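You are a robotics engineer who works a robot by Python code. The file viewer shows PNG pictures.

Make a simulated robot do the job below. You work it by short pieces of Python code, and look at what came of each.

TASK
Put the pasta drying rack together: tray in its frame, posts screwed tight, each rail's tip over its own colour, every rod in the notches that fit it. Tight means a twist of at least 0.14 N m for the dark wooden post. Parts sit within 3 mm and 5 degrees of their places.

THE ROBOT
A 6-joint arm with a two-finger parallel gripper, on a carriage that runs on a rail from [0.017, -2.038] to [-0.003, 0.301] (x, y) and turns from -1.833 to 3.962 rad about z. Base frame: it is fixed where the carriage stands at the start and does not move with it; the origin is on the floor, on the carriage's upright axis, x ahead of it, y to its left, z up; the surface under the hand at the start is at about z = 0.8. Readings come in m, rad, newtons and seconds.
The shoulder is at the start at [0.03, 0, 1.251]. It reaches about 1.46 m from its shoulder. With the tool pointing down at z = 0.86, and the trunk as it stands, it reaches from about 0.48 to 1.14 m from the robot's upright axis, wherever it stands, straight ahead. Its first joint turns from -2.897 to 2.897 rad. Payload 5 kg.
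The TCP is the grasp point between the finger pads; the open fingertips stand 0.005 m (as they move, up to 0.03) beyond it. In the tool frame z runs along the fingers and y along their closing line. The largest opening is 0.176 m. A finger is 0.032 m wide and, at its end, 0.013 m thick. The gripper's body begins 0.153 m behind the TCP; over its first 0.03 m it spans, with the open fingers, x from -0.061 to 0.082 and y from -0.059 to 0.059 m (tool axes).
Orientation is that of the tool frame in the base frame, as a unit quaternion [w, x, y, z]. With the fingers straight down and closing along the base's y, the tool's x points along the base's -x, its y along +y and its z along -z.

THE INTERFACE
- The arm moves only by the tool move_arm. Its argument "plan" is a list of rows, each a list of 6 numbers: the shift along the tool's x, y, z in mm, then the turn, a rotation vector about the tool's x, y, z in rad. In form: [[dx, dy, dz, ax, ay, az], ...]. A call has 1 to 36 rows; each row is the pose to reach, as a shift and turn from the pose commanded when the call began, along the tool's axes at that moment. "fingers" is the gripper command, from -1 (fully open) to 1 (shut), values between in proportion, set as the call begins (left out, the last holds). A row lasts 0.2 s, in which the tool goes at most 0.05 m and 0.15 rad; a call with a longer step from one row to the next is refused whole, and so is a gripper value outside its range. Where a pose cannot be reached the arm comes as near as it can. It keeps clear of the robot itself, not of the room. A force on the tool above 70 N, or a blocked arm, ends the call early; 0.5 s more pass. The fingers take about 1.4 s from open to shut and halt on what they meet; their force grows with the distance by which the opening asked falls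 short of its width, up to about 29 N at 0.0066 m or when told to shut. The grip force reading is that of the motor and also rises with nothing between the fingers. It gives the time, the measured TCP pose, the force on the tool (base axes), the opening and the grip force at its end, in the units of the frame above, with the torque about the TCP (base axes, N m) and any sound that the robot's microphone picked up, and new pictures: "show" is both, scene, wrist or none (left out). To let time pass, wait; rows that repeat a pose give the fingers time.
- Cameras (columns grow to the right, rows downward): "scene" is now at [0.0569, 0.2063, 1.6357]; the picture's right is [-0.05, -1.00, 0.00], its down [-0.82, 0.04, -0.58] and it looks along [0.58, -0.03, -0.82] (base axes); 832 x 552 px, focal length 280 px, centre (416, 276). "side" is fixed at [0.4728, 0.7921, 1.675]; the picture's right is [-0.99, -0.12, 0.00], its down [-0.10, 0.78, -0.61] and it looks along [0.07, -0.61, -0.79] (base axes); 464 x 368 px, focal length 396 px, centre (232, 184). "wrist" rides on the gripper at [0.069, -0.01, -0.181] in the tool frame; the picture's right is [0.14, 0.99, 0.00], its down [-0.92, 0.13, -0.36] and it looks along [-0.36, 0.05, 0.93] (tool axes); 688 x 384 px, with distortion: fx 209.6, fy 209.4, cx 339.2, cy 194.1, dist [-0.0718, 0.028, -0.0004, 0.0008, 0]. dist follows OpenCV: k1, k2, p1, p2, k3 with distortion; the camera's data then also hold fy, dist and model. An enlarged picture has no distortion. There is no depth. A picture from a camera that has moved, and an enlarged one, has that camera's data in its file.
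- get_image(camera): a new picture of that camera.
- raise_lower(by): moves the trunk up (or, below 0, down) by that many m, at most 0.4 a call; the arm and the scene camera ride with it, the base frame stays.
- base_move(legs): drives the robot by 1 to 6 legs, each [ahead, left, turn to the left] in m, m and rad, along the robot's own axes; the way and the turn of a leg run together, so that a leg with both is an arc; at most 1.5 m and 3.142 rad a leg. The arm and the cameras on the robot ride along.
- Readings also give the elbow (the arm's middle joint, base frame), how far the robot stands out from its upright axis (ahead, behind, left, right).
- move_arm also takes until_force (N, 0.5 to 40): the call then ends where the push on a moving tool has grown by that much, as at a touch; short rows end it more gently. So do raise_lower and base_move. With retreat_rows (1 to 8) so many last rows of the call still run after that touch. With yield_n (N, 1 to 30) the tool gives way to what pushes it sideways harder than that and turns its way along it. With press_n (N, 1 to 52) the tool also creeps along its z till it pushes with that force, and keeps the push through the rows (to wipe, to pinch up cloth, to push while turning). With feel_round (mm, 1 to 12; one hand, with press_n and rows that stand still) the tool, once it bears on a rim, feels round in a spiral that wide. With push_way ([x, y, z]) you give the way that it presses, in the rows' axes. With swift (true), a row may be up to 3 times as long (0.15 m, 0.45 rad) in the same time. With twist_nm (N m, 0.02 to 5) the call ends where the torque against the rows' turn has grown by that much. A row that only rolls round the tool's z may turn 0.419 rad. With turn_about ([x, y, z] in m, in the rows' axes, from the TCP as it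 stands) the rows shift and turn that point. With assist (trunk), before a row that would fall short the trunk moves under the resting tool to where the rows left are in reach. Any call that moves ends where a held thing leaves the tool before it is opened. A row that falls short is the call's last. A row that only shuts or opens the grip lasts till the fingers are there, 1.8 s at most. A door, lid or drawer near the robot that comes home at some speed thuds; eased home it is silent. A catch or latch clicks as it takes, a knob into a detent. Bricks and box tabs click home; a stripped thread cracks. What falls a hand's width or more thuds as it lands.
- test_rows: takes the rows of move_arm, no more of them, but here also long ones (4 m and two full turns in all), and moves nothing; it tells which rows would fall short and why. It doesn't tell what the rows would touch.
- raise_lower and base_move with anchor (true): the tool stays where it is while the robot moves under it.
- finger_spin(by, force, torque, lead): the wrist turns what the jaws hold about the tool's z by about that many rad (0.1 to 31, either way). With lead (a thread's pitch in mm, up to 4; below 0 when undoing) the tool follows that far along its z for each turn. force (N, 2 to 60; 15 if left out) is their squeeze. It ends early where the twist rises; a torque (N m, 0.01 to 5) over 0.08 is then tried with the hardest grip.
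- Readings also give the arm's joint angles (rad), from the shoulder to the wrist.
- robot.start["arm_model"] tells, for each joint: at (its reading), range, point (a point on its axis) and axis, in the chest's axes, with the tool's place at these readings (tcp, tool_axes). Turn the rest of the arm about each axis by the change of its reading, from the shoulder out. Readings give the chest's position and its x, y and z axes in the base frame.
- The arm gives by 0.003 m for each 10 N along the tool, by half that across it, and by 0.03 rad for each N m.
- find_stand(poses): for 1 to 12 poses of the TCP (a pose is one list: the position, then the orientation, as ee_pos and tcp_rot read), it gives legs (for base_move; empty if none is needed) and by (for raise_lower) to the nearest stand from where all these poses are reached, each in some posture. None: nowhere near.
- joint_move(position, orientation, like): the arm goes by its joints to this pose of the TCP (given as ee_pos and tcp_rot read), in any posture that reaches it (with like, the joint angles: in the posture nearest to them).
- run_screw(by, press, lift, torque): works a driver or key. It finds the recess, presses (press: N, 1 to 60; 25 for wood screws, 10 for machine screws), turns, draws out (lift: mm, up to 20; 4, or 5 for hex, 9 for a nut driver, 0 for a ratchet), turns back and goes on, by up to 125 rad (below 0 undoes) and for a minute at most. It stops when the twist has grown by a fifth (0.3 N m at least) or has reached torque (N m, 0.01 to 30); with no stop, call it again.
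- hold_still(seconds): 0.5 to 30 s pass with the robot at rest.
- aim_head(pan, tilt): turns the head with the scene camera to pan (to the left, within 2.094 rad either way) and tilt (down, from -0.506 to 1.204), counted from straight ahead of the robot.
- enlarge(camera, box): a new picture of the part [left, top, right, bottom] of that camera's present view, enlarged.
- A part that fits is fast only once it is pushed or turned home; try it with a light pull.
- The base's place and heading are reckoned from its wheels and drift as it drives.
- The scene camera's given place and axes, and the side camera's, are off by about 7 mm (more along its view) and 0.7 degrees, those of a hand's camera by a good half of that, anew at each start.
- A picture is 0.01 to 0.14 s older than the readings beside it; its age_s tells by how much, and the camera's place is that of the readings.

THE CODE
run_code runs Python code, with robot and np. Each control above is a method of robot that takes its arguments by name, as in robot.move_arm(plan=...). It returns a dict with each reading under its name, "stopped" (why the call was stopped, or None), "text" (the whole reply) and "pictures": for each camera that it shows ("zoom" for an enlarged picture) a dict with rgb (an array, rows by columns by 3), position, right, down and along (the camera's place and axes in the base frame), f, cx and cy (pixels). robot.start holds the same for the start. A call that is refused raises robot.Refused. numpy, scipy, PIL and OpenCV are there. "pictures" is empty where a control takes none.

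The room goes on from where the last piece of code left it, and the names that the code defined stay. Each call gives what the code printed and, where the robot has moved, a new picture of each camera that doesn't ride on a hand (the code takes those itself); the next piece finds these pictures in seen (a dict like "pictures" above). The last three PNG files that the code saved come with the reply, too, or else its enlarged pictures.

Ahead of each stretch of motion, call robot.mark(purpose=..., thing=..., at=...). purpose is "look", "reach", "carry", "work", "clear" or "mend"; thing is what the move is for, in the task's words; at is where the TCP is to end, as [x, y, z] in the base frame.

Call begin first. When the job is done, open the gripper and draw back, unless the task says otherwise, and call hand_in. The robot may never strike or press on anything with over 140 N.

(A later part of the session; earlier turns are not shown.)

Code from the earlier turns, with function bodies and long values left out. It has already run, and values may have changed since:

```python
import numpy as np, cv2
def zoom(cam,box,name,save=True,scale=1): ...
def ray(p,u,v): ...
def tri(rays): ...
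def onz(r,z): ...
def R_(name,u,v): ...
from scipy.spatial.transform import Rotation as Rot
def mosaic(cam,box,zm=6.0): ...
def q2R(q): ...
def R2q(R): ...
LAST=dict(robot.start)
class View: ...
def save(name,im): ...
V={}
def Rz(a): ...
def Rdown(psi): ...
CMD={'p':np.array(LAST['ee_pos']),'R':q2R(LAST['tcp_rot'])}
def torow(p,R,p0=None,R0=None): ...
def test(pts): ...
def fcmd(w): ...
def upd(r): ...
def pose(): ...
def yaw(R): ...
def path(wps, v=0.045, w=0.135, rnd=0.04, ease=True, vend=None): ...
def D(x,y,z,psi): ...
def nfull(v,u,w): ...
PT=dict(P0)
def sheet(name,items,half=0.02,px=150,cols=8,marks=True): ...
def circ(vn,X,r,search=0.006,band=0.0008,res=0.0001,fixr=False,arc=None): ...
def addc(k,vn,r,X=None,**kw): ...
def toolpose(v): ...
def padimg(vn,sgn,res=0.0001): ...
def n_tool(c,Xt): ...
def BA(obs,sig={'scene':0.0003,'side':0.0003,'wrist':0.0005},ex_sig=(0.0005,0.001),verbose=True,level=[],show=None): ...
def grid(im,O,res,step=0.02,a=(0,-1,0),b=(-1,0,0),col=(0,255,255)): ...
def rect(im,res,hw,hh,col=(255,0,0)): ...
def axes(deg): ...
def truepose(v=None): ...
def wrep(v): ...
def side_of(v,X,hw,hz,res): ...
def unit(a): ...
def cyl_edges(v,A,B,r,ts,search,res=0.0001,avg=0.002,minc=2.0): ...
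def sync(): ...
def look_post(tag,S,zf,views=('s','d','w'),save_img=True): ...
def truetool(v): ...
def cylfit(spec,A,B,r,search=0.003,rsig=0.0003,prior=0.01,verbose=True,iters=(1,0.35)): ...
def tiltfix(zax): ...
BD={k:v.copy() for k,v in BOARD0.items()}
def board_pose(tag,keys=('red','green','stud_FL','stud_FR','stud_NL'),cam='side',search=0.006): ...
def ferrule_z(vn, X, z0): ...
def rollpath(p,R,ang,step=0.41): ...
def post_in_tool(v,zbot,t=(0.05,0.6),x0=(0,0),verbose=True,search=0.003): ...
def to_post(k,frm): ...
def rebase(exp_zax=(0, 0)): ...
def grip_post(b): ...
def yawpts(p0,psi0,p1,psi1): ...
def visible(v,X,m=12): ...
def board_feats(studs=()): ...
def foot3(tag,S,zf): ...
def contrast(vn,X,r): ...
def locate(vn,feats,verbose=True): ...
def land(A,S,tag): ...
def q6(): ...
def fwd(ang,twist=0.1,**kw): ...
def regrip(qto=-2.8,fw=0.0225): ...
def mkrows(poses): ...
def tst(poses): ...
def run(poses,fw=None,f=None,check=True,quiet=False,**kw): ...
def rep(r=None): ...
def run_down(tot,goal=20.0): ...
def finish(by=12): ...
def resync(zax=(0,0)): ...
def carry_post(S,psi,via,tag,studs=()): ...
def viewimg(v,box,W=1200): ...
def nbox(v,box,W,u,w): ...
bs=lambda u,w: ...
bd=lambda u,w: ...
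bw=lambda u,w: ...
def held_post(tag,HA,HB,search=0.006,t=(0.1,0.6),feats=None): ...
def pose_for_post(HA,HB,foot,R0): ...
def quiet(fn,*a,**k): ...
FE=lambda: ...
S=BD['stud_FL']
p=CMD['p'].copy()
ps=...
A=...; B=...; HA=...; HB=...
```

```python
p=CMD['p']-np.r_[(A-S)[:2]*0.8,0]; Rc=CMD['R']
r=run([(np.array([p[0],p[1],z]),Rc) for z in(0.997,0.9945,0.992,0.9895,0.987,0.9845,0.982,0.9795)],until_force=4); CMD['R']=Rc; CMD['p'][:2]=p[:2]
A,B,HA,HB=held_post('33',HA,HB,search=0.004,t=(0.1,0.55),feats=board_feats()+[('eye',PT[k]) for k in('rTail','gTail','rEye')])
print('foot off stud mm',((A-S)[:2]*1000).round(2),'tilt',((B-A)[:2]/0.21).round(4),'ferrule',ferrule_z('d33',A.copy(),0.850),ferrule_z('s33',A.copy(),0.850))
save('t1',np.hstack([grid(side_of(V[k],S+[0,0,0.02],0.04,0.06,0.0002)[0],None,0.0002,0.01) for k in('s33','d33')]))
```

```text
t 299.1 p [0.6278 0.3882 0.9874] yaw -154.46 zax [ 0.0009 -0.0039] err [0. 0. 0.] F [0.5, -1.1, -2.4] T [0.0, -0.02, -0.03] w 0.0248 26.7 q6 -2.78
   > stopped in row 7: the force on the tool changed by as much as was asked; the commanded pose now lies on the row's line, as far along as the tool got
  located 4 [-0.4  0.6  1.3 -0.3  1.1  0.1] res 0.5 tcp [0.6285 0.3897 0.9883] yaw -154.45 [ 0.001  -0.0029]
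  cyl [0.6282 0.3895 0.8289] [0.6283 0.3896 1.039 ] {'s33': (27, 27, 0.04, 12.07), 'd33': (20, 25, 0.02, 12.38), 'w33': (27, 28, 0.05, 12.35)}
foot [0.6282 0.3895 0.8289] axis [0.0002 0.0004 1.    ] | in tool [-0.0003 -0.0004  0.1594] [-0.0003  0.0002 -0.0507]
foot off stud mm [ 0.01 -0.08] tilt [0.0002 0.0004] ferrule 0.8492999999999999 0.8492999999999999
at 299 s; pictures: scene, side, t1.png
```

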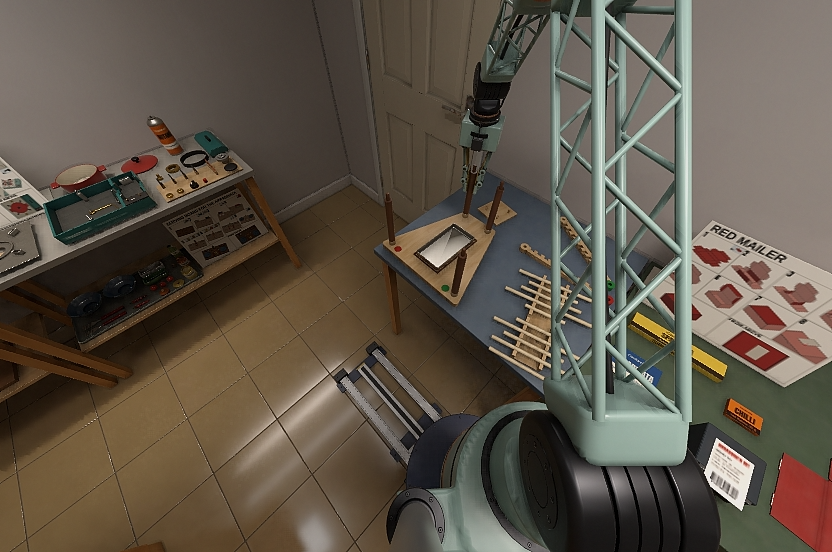

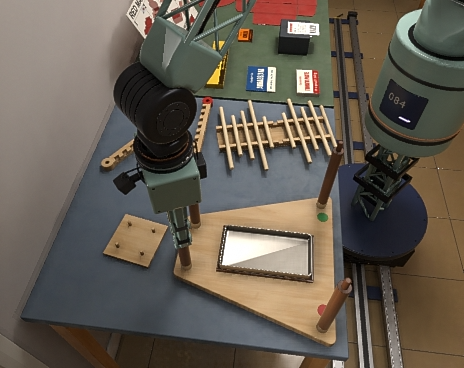

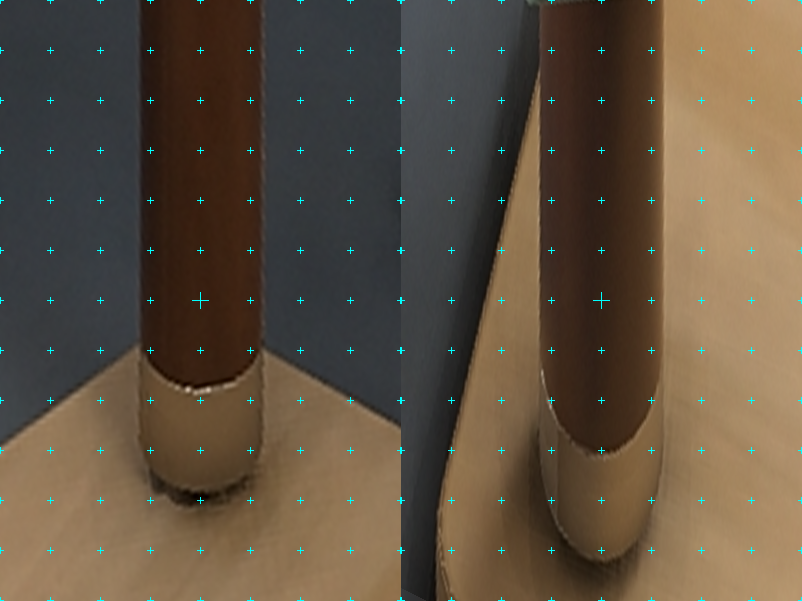

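```python
robot.mark(purpose='work',thing='post',at=[float(S[0]),float(S[1]),0.983])
CMD['p'][2]=0.987
tot,st=fwd(2.85-q6()); print(tot,st)
if not st: tot,st=quiet(run_down,tot,20.5)
rep()
r=finish()
board_pose('34',keys=('red','green')); V['b34'].cover([BD['stud_FL']]); print('ferrule',ferrule_z('b34',BD['stud_FL'].copy(),0.845))
V['s34']=View('scene').cover([BD['stud_FL']]); print(ferrule_z('s34',BD['stud_FL'].copy(),0.845))
save('t1',np.hstack([grid(side_of(V[k],BD['stud_FL'],0.04,0.05,0.0002)[0],None,0.0002,0.01) for k in('b34','s34')]))
```

```text
t 303.1 p [0.6275 0.3899 0.9853] yaw -116.81 zax [ 0.0083 -0.002 ] err [ 0.2  0.8 -0.6] F [2.4, 2.4, 0.6] T [0.04, -0.03, 0.05] w 0.0248 27.0 q6 2.852
5.632 None
turned 11.29 None
turned 16.95 None
turned 20.52 None
t 329.8 p [0.6271 0.3891 0.9828] yaw 2.86 zax [0.0099 0.0022] err [-0.2 -0.  -0.1] F [3.2, 1.8, 0.5] T [0.1, -0.18, 0.05] w 0.0249 7.9 q6 0.759
t 353.0 p [0.6274 0.3877 0.9831] yaw -30.02 zax [ 0.0116 -0.0031] err [ 0.1 -1.4  0.2] F [0.3, -0.4, -0.3] T [0.0, 0.01, -0.01] w 0.0379 0.1 q6 1.34
   > mean force: [0.05, 0.27, -0.07]
   > fingers rolled: 4.241
   > strokes: 4
   > stopped: the twist at the wrist rose to the torque asked for
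board turned -0.67 deg {'red': [-0.0, -0.05], 'green': [0.0, 0.05]}
  red [0.3124 0.4545 0.824 ] [0.4 2.5]
  green [0.3114 0.2105 0.824 ] [-2.4  2.5]
  stud_FL [0.6282 0.3895 0.8357] [-0.3 -1.2]
  stud_FR [0.6277 0.2729 0.8357] [-1.7 -1.2]
  stud_NL [0.3166 0.4912 0.8358] [0.9 2.4]
  stud_NR [0.3153 0.1739 0.8357] [-2.8  2.4]
ferrule 0.8446
0.8442999999999999
at 353 s; pictures: scene, side, t1.png
```

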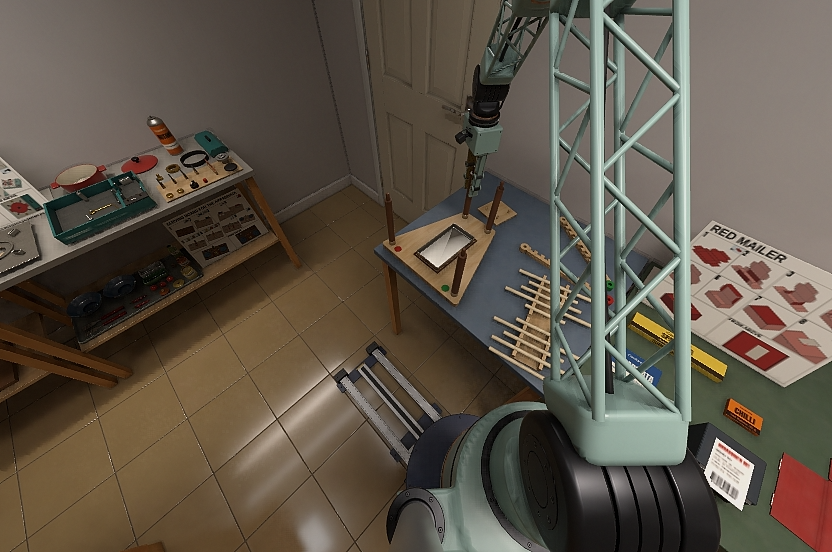

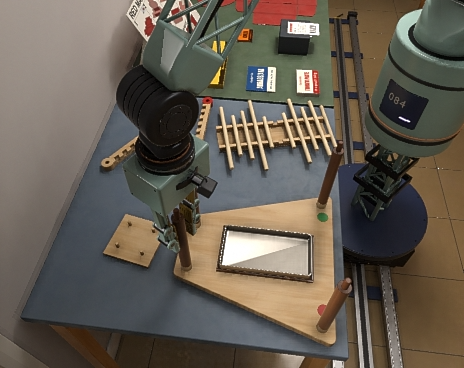

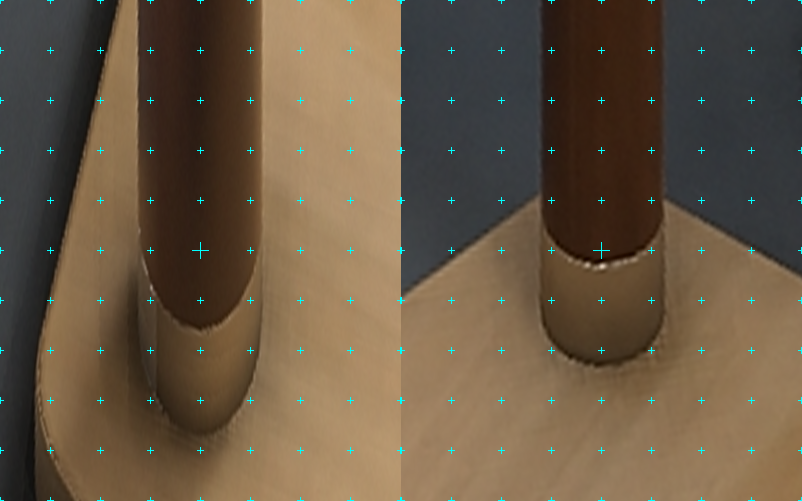

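```python
p,R=truetool(V['w30'])
im1=grid(V['d30'].plane(p+R@[0,0,-0.14],R[:,0],R[:,2],0.16,0.2,0.0005),None,0.0005,0.02)
v=V['w34']=View('wrist'); p,R=toolpose(v)
V['s34'].cover([p+R@[0,0.1,-0.3],p+R@[0,-0.1,0.03],p+R@[0.13,0,-0.2],p+R@[-0.13,0,-0.2]],4.0)
im2=grid(V['s34'].plane(p+R@[0,0,-0.14],R[:,0],R[:,2],0.16,0.2,0.0005),None,0.0005,0.02)
save('t1',np.hstack([im1,im2]))
p,R=truetool(V['w30'])
save('t2',grid(V['s30'].plane(p+R@[0,0,-0.08],R[:,1],R[:,2],0.09,0.12,0.00025),None,0.00025,0.01))
```

```text
at 353 s; pictures: t1.png, t2.png
```

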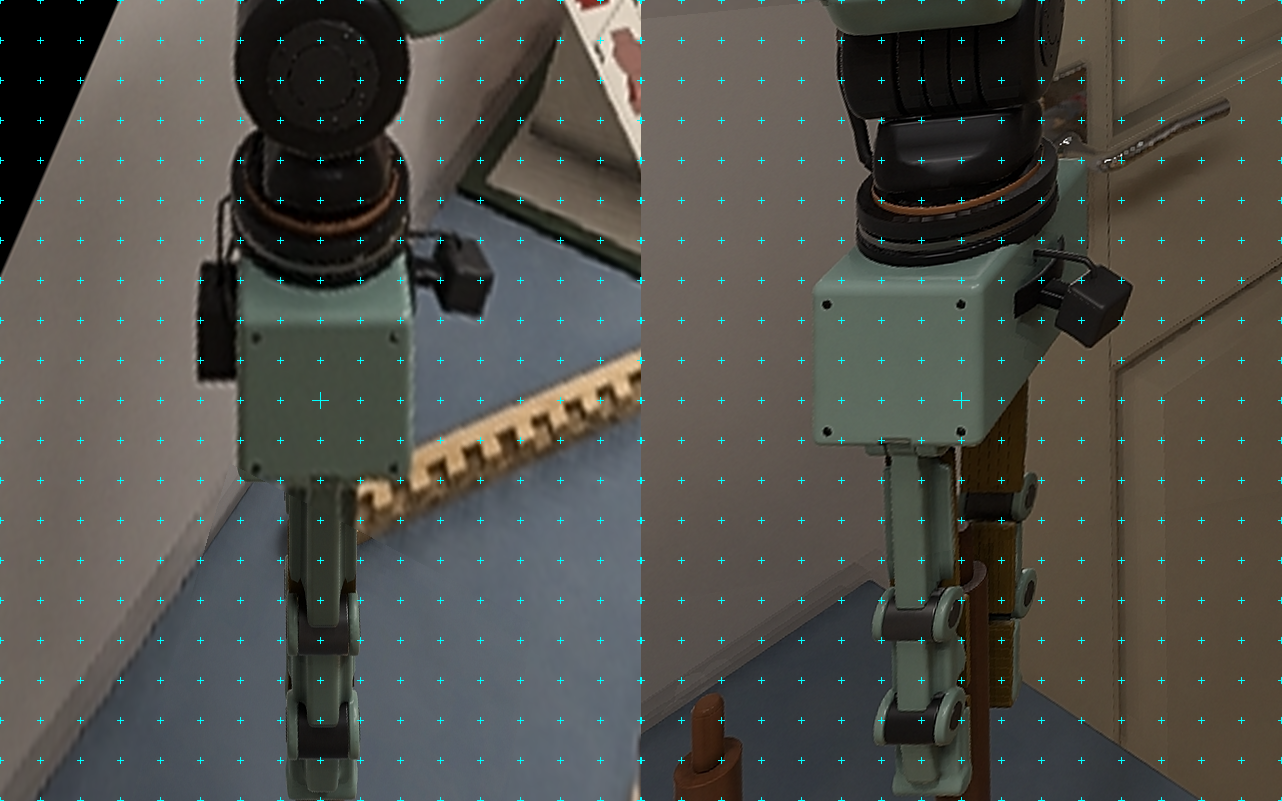

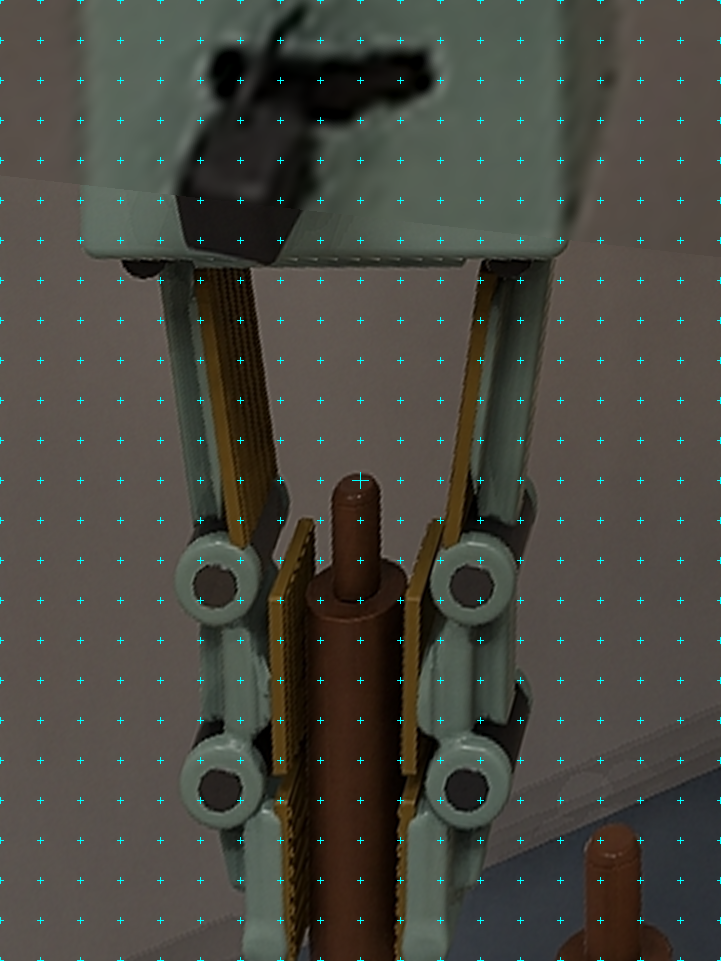

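```python
resync((0.004,0.0)); y0=yaw(CMD['R']); S=BD['stud_FL']
robot.mark(purpose='mend',thing='post stand',at=[0.7707,0.3243,0.824])
ps=path([D(S[0],S[1],1.125,y0),D(0.7707,0.3243,1.115,-10),D(0.7707,0.3243,0.835,-10.1)],rnd=0.025); print(len(ps))
run(ps,fw=0.14)
v=V['w35']=View('wrist').add([240,60,460,280],4.0); wrep(v)
a,b=axes(-10.1); save('t1',rect(v.plane([0.7707,0.3243,0.8085],a,b,0.09,0.09,0.00025),0.00025,0.06,0.06))
```

```text
cmd [0.6272 0.3881 0.9836] [0.004 0.   ]
15
t 356.4 p [0.7748 0.3261 0.8353] yaw -9.75 zax [ 0.0033 -0.0083] err [4.1 1.8 0.3] F [0.3, -0.7, -1.0] T [0.0, -0.03, -0.01] w 0.1397 0.0 q6 0.824
cam-based tcp [0.7749 0.3249 0.8356] yaw -9.75 zax [ 0.0026 -0.006 ] err [4.2 0.6 0.6] [-0.006  -0.0026  0.0061]
at 356 s; pictures: scene, side, t1.png
```

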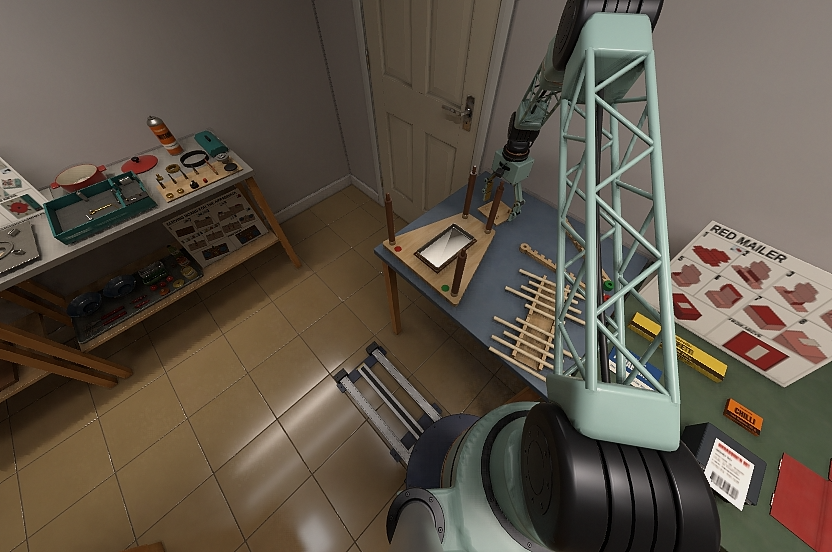

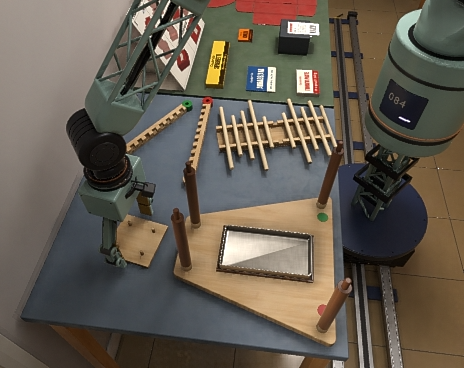

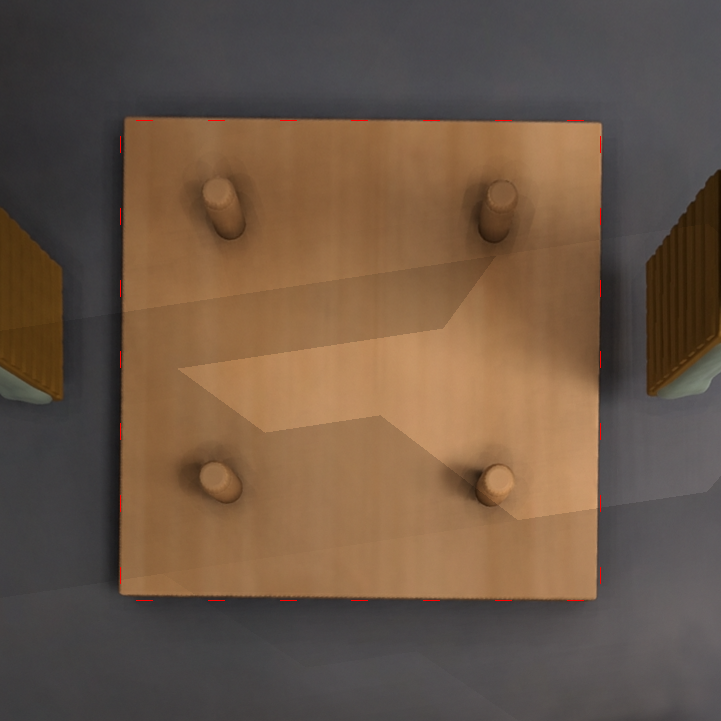

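```python
def adapt(v=None,kp=0.8,kr=0.5):
    # pull my idea of the commanded pose toward what is measured
    v=v or View('wrist'); p,R=(truetool(v) if np.any(v.extra) else toolpose(v)); p2,R2=pose()
    if not np.any(v.extra): p=0.7*p+0.3*p2
    R=Rot.from_matrix([R,R2]).mean(weights=[0.7,0.3]).as_matrix()
    CMD['p']=CMD['p']+kp*(p-CMD['p']); CMD['R']=Rot.from_rotvec(kr*Rot.from_matrix(R@CMD['R'].T).as_rotvec()).as_matrix()@CMD['R']
adapt(v,1.0,0.7)
run(path([D(0.7707,0.3243,0.8247,-10.7)],v=0.01))
run([(CMD['p'],CMD['R'])],f=1.0)
assert 0.115<LAST['gripper_width']<0.123
robot.mark(purpose='mend',thing='post stand',at=[0.8124,0.2102,0.825])
ps=path([D(0.773,0.3243,0.85,-10.7),D(0.81,0.265,0.853,35),D(0.8124,0.2102,0.848,80.1),D(0.8124,0.2102,0.831,80.1)],rnd=0.012); print(len(ps))
run(ps)
p=CMD['p'].copy(); Rc=CMD['R']
run([(np.array([p[0],p[1],z]),Rc) for z in(0.8285,0.826,0.824,0.822,0.820)],until_force=3); CMD['R']=Rc; CMD['p'][:2]=p[:2]
v=V['w36']=View('wrist').add([240,60,460,280],4.0); wrep(v)
a,b=axes(-9.9); V['d36']=View('side').cover([[0.88,0.28,0.81],[0.74,0.14,0.81]],5.0)
save('t1',np.hstack([rect(V[k].plane([0.8124,0.2102,0.8085],a,b,0.09,0.09,0.0004),0.0004,0.06,0.06) for k in('w36','d36','d0')]))
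```

```text
t 357.6 p [0.769  0.323  0.8235] yaw -10.44 zax [ 0.008  -0.0007] err [-1.7 -1.3 -1.2] F [0.4, 0.5, 0.8] T [-0.03, 0.01, -0.01] w 0.1397 0.0 q6 0.84
t 359.1 p [0.7691 0.323  0.8237] yaw -10.44 zax [ 0.0078 -0.0027] err [-1.6 -1.3 -1. ] F [-0.4, 0.0, -0.5] T [0.01, 0.04, 0.04] w 0.12 28.1 q6 0.84
   > mean force: [-0.23, 0.05, 0.12]
15
t 362.6 p [0.8116 0.2099 0.8308] yaw 79.77 zax [ 0.0085 -0.0008] err [-0.8 -0.3 -0.2] F [0.7, -0.2, -0.5] T [0.03, 0.0, 0.01] w 0.12 28.9 q6 -0.862
t 363.9 p [0.8115 0.2094 0.8257] yaw 80.18 zax [ 0.0085 -0.0007] err [0. 0. 0.] F [0.1, 0.1, -0.2] T [0.04, 0.07, 0.02] w 0.12 28.6 q6 -0.874
   > stopped in row 4: the force on the tool changed by as much as was asked; the commanded pose now lies on the row's line, as far along as the tool got
cam-based tcp [0.8104 0.2106 0.8255] yaw 80.18 zax [ 0.0076 -0.0017] err [-2.   0.4 -0.2] [-0.0017 -0.0076  0.0014]
at 364 s; pictures: scene, side, t1.png
```

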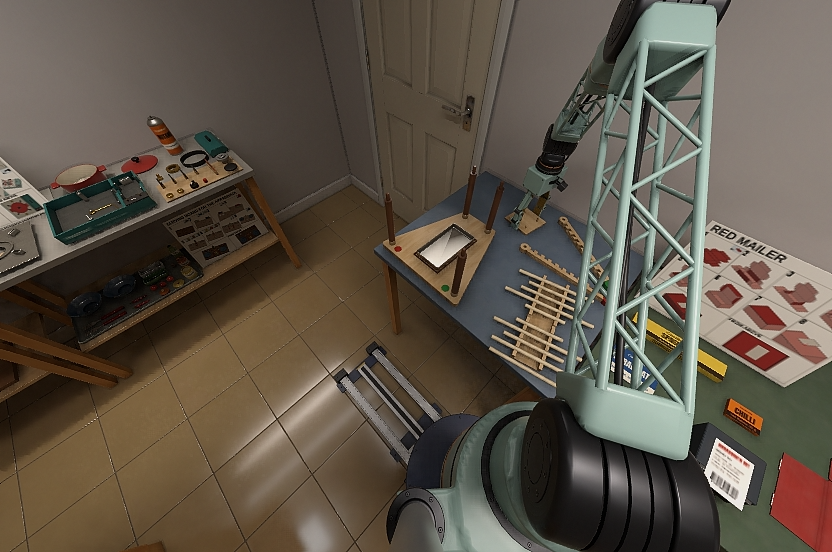

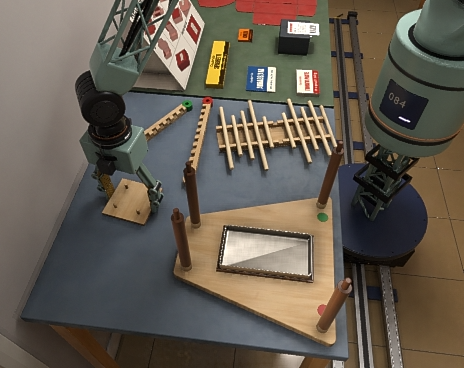

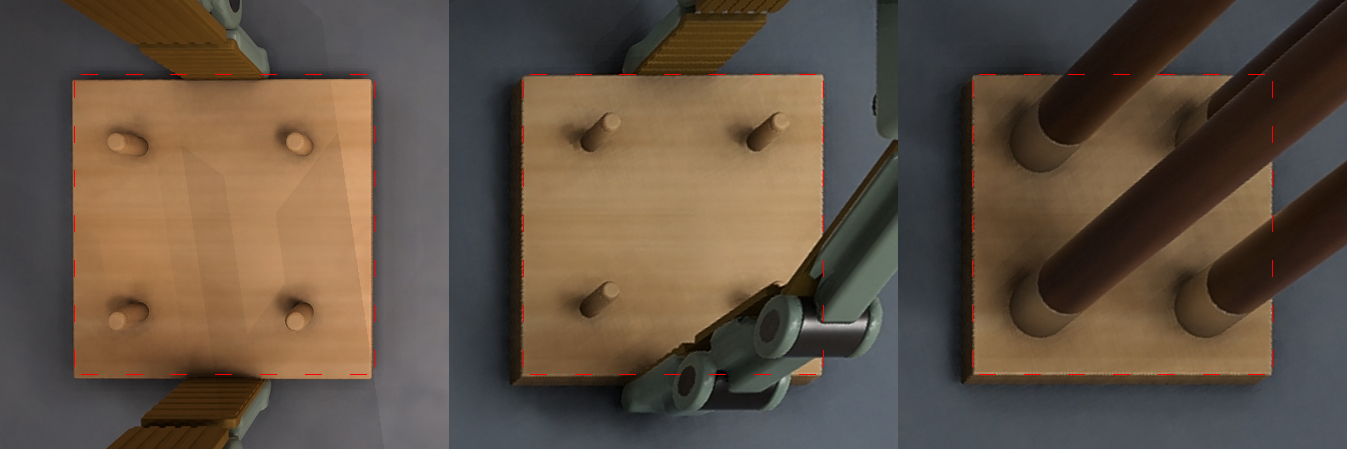

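```python
def railframe(T,E):
    u=unit((E-T)*[1,1,0]); n=np.array([-u[1],u[0],0]); return (T+E)/2,u,n
def railimg(vn,T,E,z,res=0.00026,hw=0.025,step=0.01):
    c,u,n=railframe(T,E); return grid(V[vn].plane([c[0],c[1],z],u,-n,0.185,hw,res),None,res,step)
print(np.linalg.norm(PT['rEye']-PT['rTail']),np.linalg.norm(PT['gEye']-PT['gTail']),np.linalg.norm(BD['stud_FL']-BD['stud_NL']),np.linalg.norm(BD['stud_FR']-BD['stud_NR']))
zt=PT['rEye'][2]
save('t1',np.vstack([railimg(k,PT['gTail'],PT['gEye'],zt) for k in('w21','s0','d0','w8','w23')]))
save('t2',np.vstack([railimg(k,PT['rTail'],PT['rEye'],zt) for k in('w21','s0','d0','w8','w1')]))
```

```text
0.3277376771471527 0.3276758911255628 0.32776242022487295 0.32776689529728587
at 364 s; pictures: t1.png, t2.png
```

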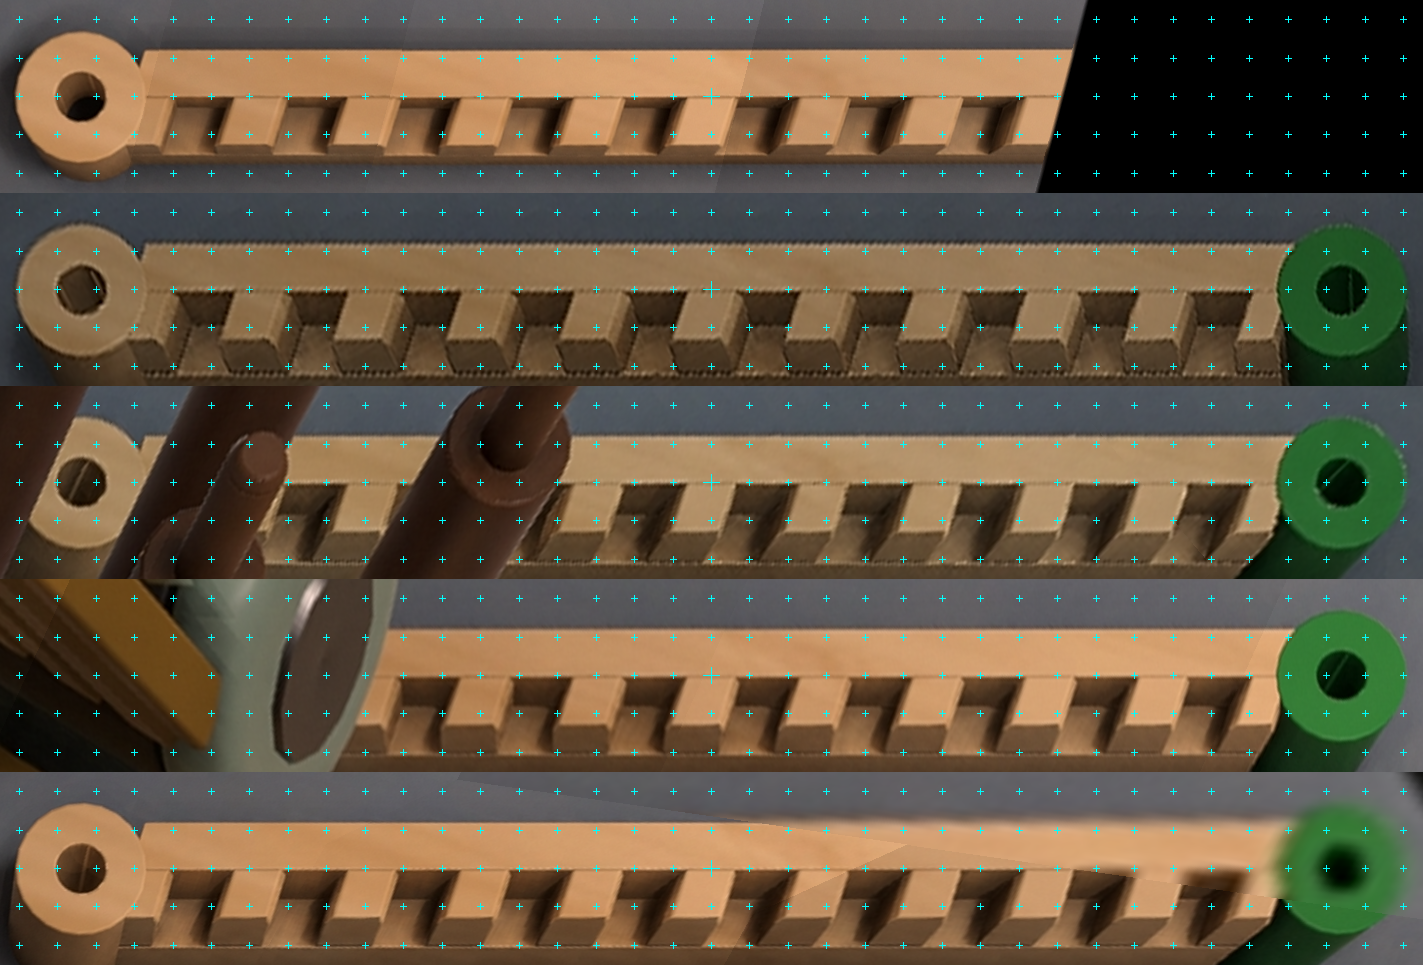

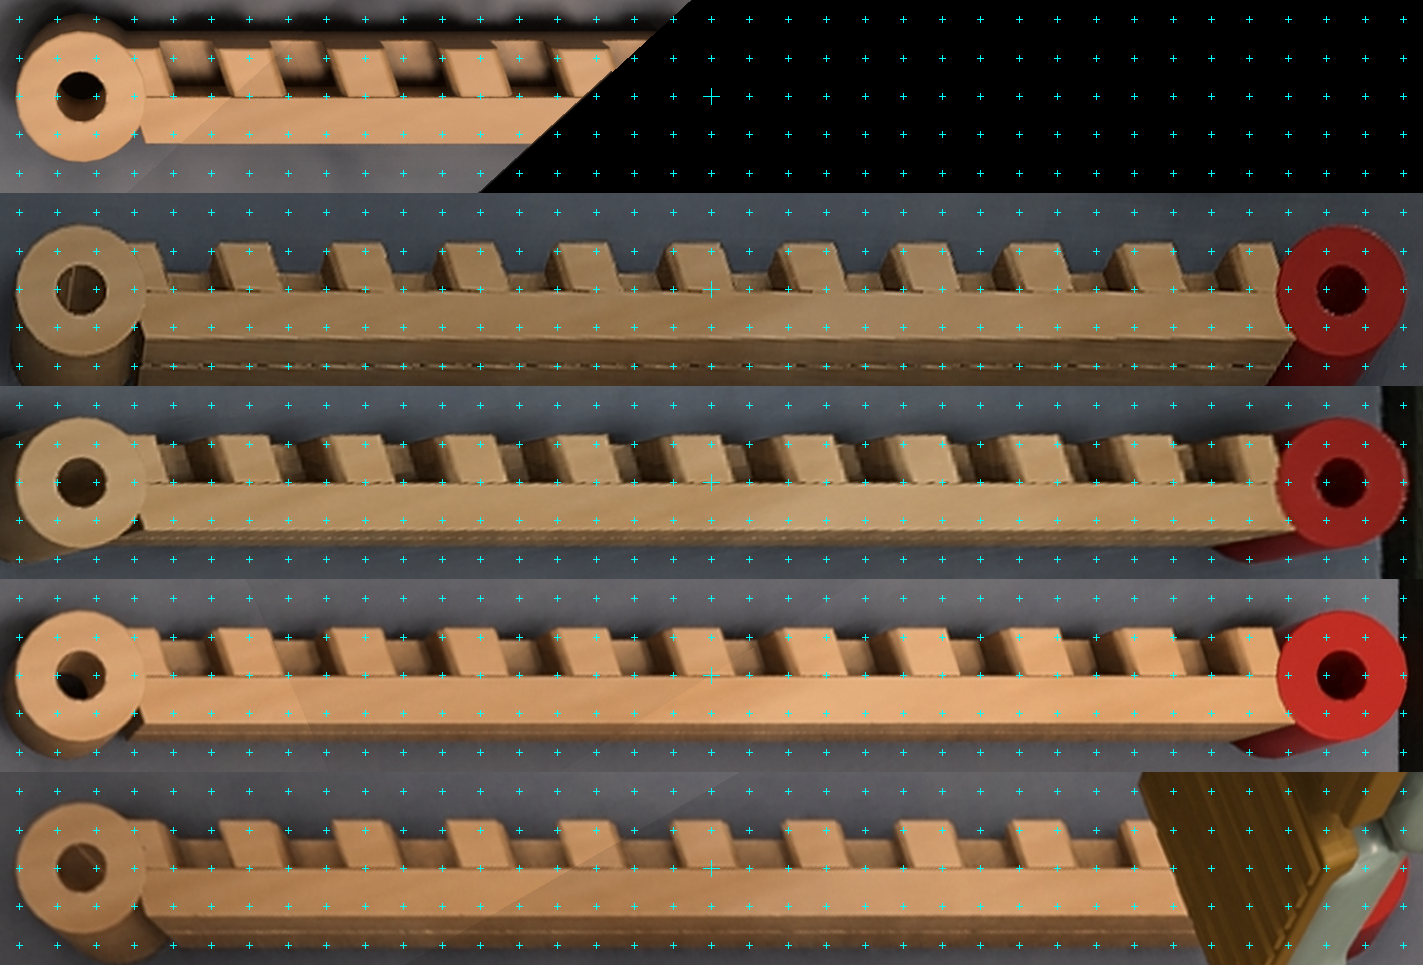

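```python
CMD['p'][2]=0.8255
robot.mark(purpose='clear',thing='post stand',at=[0.805,0.19,0.88])
run([(CMD['p'],CMD['R'])],fw=0.136)
adapt(None,0.6,0.6)
run(path([D(0.8124,0.2102,0.865,80.1),D(0.795,0.18,0.885,82)],rnd=0.02))
c,u,n=railframe(PT['rTail'],PT['rEye']); psi=np.degrees(np.arctan2(u[1],u[0]))+180; print(c,psi)
robot.mark(purpose='reach',thing='red rail',at=[float(c[0]),float(c[1]),0.831])
run(path([D(c[0]+0.004,c[1]+0.008,0.89,psi),D(c[0],c[1],0.862,psi)],rnd=0.015),fw=0.042)
v=V['w37']=View('wrist'); wrep(v); locate('w37',[('eye',PT[k]) for k in('rTail','rEye','gEye','gTail')])
v.cover([c+u*0.1,c-u*0.1],4.0)
save('t1',railimg('w37',PT['rTail'],PT['rEye'],zt,hw=0.04))
```

```text
t 364.5 p [0.8115 0.2094 0.8257] yaw 80.18 zax [0.0072 0.0008] err [-0.9 -0.8  0.2] F [-0.4, -0.2, -0.1] T [0.01, -0.01, -0.03] w 0.136 0.1 q6 -0.876
   > mean force: [0.17, 0.15, 0.02]
t 365.7 p [0.7938 0.1794 0.8847] yaw 82.05 zax [0.006  0.0053] err [-1.2 -0.6 -0.3] F [0.2, 0.2, 0.7] T [0.01, 0.0, 0.0] w 0.136 0.0 q6 -0.941
[ 0.67582554 -0.03725715  0.81891521] 90.4392858183551
t 367.8 p [ 0.6745 -0.0371  0.861 ] yaw 90.49 zax [0.0014 0.0042] err [-1.3  0.2 -1. ] F [-0.1, 0.4, 0.7] T [0.02, -0.04, 0.01] w 0.0414 0.0 q6 -1.288
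cam-based tcp [ 0.6741 -0.0371  0.8615] yaw 90.50 zax [-0.001   0.0006] err [-1.7  0.2 -0.5] [0.0006 0.001  0.001 ]
    eye [-0.9 -1.3] r 6.45 e 0.02 c 159 True
    eye [-0.8 -0.2] r 6.53 e 0.02 c 118 True
    eye [-2.  -0.9] r 6.46 e 0.02 c 131 True
  located 3 [ 0.6  0.2  0.6  1.  -0.6 -1.2] res 0.5 tcp [ 0.675  -0.0367  0.8621] yaw 90.43 [-0.0004  0.0016]
at 368 s; pictures: scene, side, t1.png
```

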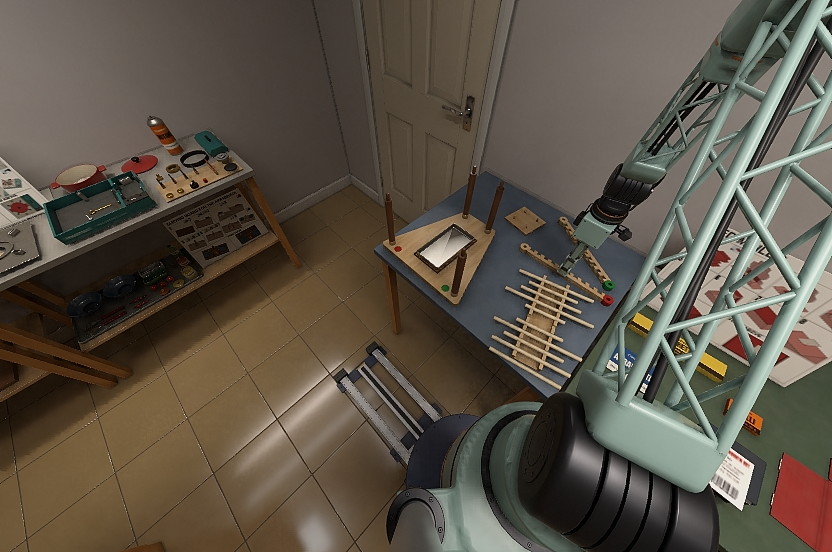

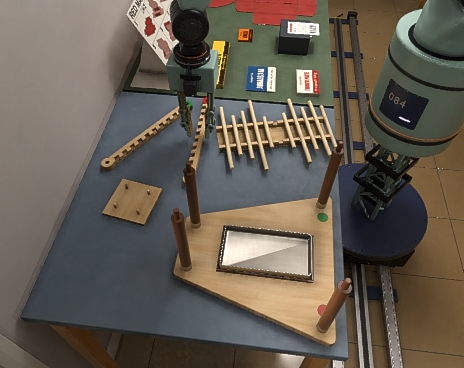

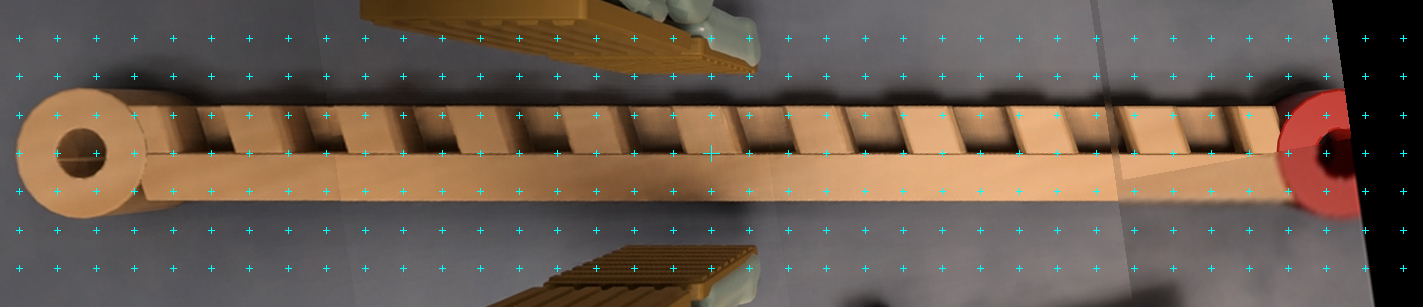

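```python
adapt(V['w37'],1.0,0.4)
run(path([D(c[0],c[1],0.8318,psi)],v=0.02))
run([(CMD['p'],CMD['R'])],f=1.0)
v=V['w38']=View('wrist'); wrep(v); locate('w38',[('eye',PT[k]) for k in('gEye','gTail')])
V['s38']=View('scene').cover([PT['rTail']]).cover([PT['rEye']]); V['d38']=View('side').cover([PT['rTail']]).cover([PT['rEye']])
v.cover([PT['rTail']],5.0).cover([c+u*0.13,c-u*0.1],4.0)
for k in('rTail','rEye'):
    for vn in('s38','d38')+(('w38',) if k=='rTail' else ()):
        Y,rr,e=circ(vn,PT[k],0.0065,search=0.003); print(k,vn,((Y-PT[k])*1000).round(1)[:2],round(rr*1e3,2),round(e*1e3,2))
save('t1',railimg('w38',PT['rTail'],PT['rEye'],zt,hw=0.04))
```

```text
t 369.0 p [ 0.6751 -0.0374  0.8306] yaw 90.49 zax [-0.0014  0.0014] err [-0.7 -0.1 -1.2] F [-0.3, 0.0, 0.0] T [-0.01, -0.04, 0.05] w 0.0414 0.1 q6 -1.279
t 369.9 p [ 0.6758 -0.0386  0.8299] yaw 90.49 zax [0.0014 0.0014] err [-0.  -1.3 -1.9] F [-0.3, 0.7, 0.5] T [0.0, -0.01, -0.02] w 0.0247 28.4 q6 -1.279
   > mean force: [-0.09, -0.01, -0.01]
cam-based tcp [ 0.6764 -0.0383  0.8309] yaw 90.44 zax [-0.0012  0.0002] err [ 0.6 -1.1 -0.9] [0.0002 0.0012 0.    ]
    eye [ 0.  -0.6] r 6.52 e 0.03 c 134 True
  located 1 [-0.2  0.3  0.1  0.3  0.   0.4] res 0.1 tcp [ 0.6763 -0.038   0.8311] yaw 90.46 [-0.0013  0.0005]
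rTail s38 [ 0.7 -0. ] 6.49 0.05
rTail d38 [2.3 2.4] 6.57 0.31
rTail w38 [0.2 0.1] 6.51 0.02
rEye s38 [ 0.6 -0.1] 6.49 0.06
rEye d38 [-2.3  1.9] 6.25 0.31
at 370 s; pictures: scene, side, t1.png
```

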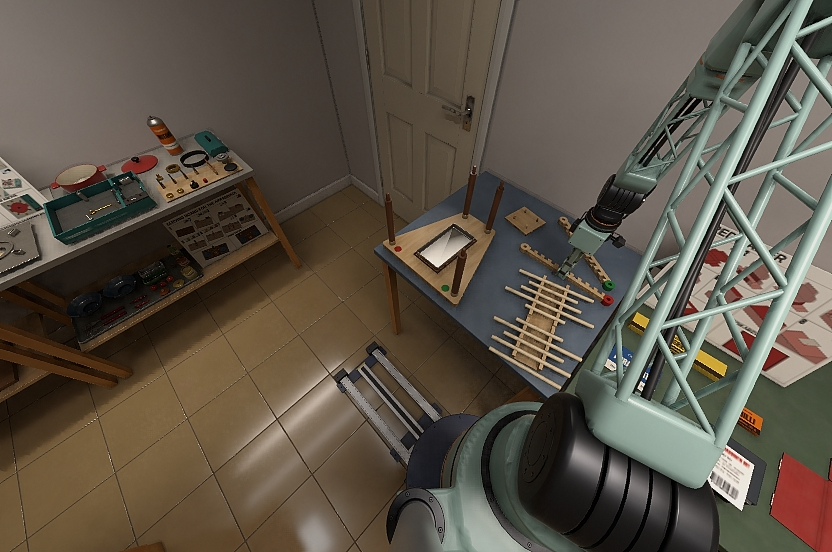

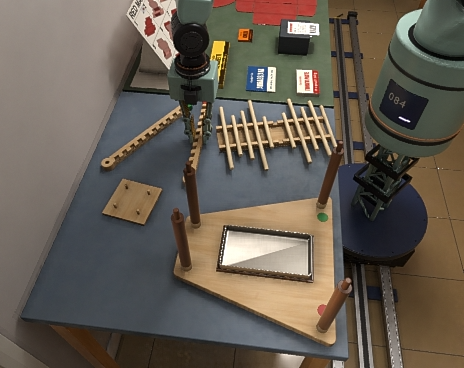

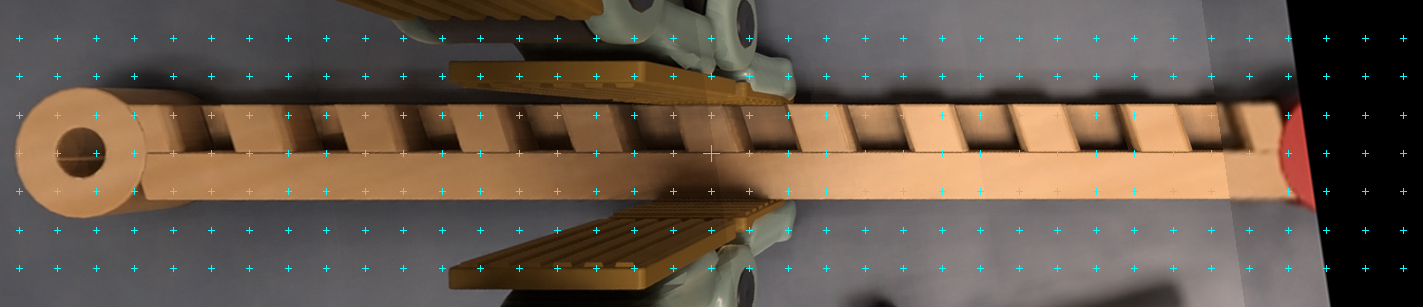

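```python
POSTS=['stud_FL','stud_FR','stud_NL','stud_NR']
def clearance(ps,half=0.181,below=0.033,rad=0.017,ztop=1.068):
    m=9
    for p,R in ps:
        if p[2]-below>ztop: continue
        for k in POSTS:
            d=BD[k][:2]-p[:2]; u=unit(R[:2,0]); t=np.clip(d@u,-half,half); m=min(m,np.linalg.norm(d-t*u)-rad-0.0123)
    return m
def rail_target(kt,ke,xoff):
    c,u,n=railframe(BD[kt],BD[ke]); psi=np.degrees(np.arctan2(-u[1],-u[0])); return c-u*xoff,psi
ct,pt=rail_target('stud_FL','stud_NL',-0.0007); print(ct,pt)
robot.mark(purpose='carry',thing='red rail',at=[float(ct[0]),float(ct[1]),1.066])
ps=path([D(c[0],c[1],0.90,psi),D(c[0]-0.01,c[1]+0.02,1.135,70),D(0.56,0.24,1.135,22),D(ct[0],ct[1],1.13,pt),D(ct[0],ct[1],1.099,pt)],rnd=[0.03,0.06,0.04,0.015],w=0.12); print(len(ps),clearance(ps[:-6]))
assert clearance(ps[:-6])>0.05
run(ps)
def look_rail(tag,kt,ke,ztop):
    ims=[]; out={}
    for cam,c in(('scene','s'),('side','d'),('wrist','w')):
        v=V[c+tag]=View(cam)
        if cam=='wrist': locate('w'+tag,board_feats()+[('eye',PT[k]) for k in('gTail','gEye') if k in PT and 'gone' not in PT],verbose=False)
    for k in(kt,ke):
        X=np.r_[BD[k][:2],ztop]; rays=[]
        for c in'sdw':
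            v=V[c+tag]
            if not visible(v,X,3) and not(c=='w' and k==kt): continue
            v.cover([X,X-[0,0,0.05]],6.0 if c!='w' else 5.0); Y,rr,e=circ(c+tag,X,0.0065,search=0.005); ok=e<0.00012 and abs(rr-0.0065)<0.00025
            print(' ',k,c,((Y-X)[:2]*1000).round(1),'r %.2f e %.2f'%(rr*1e3,e*1e3),ok)
            if ok: rays.append(v.ray(v.norm(Y)))
            ims.append(grid(side_of(v,X-[0,0,0.025],0.028,0.055,0.00022)[0],None,0.00022,0.01))
        if len(rays)>1: Y,e=tri(rays); out[k]=Y; print(k,'eye off pin mm',((Y-X)[:2]*1000).round(2),'z',Y[2].round(4),np.round(np.array(e)*1000,2))
    save('t1',np.hstack(ims)); return out
o=look_rail('39','stud_FL','stud_NL',1.099-0.0122)
```

```text
[0.47170341 0.44056724 0.83579019] -18.06930026673733
23 0.10786832664473571
t 375.0 p [0.4713 0.4389 1.0985] yaw -18.06 zax [ 0.002  -0.0003] err [-0.4 -1.7 -0.5] F [-0.3, -0.6, -0.7] T [0.07, -0.04, -0.01] w 0.0247 28.5 q6 1.302
  located 2 [-0.5  0.6  0.5  0.7  1.1 -0.1] res 0.6 tcp [0.4714 0.4392 1.1001] yaw -18.19 [0.0025 0.003 ]
  stud_FL s [1.8 0.3] r 6.57 e 0.06 True
  stud_FL d [-0.2 -2.3] r 6.51 e 0.02 True
  stud_FL w [ 1.4 -2.2] r 6.55 e 0.02 True
stud_FL eye off pin mm [-0.67 -1.32] z 1.0885 [0.12 0.18 0.25]
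  stud_NL s [0.8 0.7] r 6.56 e 0.08 True
  stud_NL d [-0.8 -1.2] r 6.52 e 0.03 True
stud_NL eye off pin mm [-0.36 -0.61] z 1.0881 [0.12 0.12]
at 375 s; pictures: scene, side, t1.png
```

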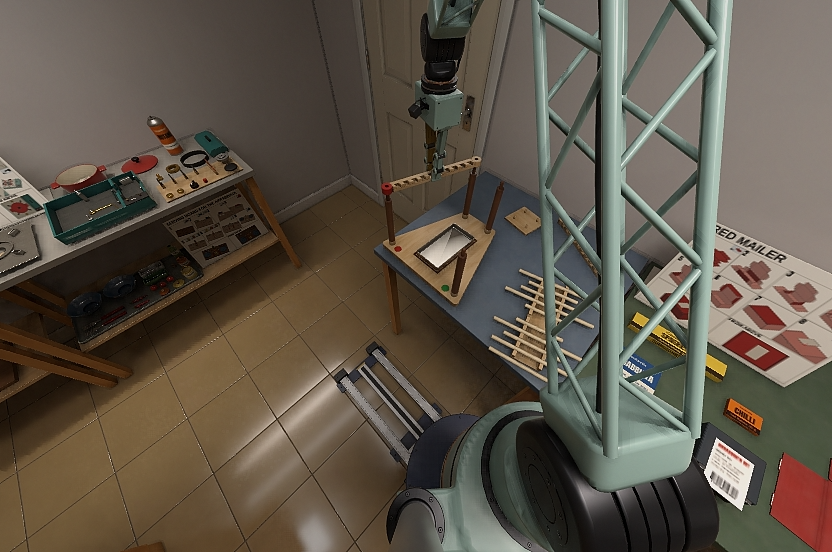

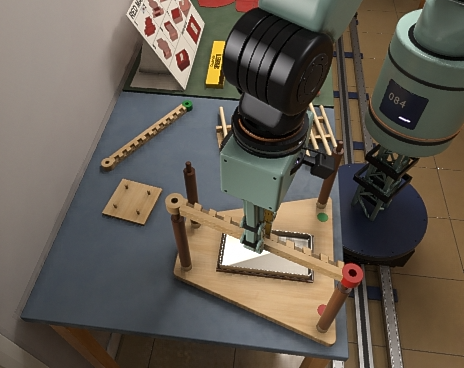

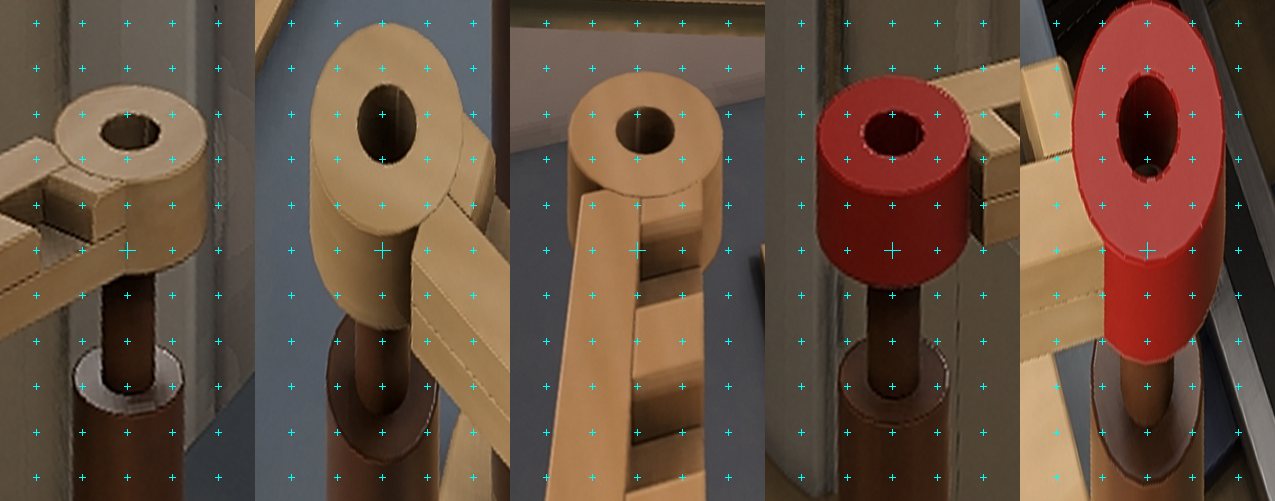

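```python
def seat_rail(o,kt,ke):
    eT,eE=(o[kt]-BD[kt])[:2],(o[ke]-BD[ke])[:2]; c,u,n=railframe(BD[kt],BD[ke])
    dpsi=-((eE-eT)@n[:2])/0.3277; p=CMD['p']-np.r_[(eT+eE)/2,0]; Rc=Rz(dpsi)@CMD['R']
    zs=[1.096,1.093,1.090,1.087,1.083,1.078,1.073,1.069,1.066,1.0635,1.061]
    r=run([(np.array([p[0],p[1],z]),Rc) for z in zs],until_force=5); CMD['R']=Rc; CMD['p'][:2]=p[:2]
seat_rail(o,'stud_FL','stud_NL')
o=look_rail('40','stud_FL','stud_NL',1.054)
```

```text
t 377.8 p [0.4717 0.4409 1.0662] yaw -18.06 zax [0. 0.] err [0. 0. 0.] F [0.3, -0.4, 0.0] T [0.01, 0.23, 0.14] w 0.0247 28.7 q6 1.302
   > stopped in row 11: the force on the tool changed by as much as was asked; the commanded pose now lies on the row's line, as far along as the tool got
  located 2 [-0.8  0.2  0.4  0.3  1.4  0.6] res 0.6 tcp [0.4725 0.4407 1.0656] yaw -18.14 [-0.0005  0.0005]
  stud_FL s [0.8 0.6] r 6.68 e 0.10 True
  stud_FL d [ 0.4 -0.2] r 6.59 e 0.08 True
  stud_FL w [0.1 0.3] r 6.56 e 0.03 True
stud_FL eye off pin mm [0.23 0.19] z 1.0543 [0.16 0.19 0.31]
  stud_NL s [1.1 0.9] r 6.80 e 0.10 False
  stud_NL d [-0.  -0.4] r 6.88 e 0.12 False
at 378 s; pictures: scene, side, t1.png
```

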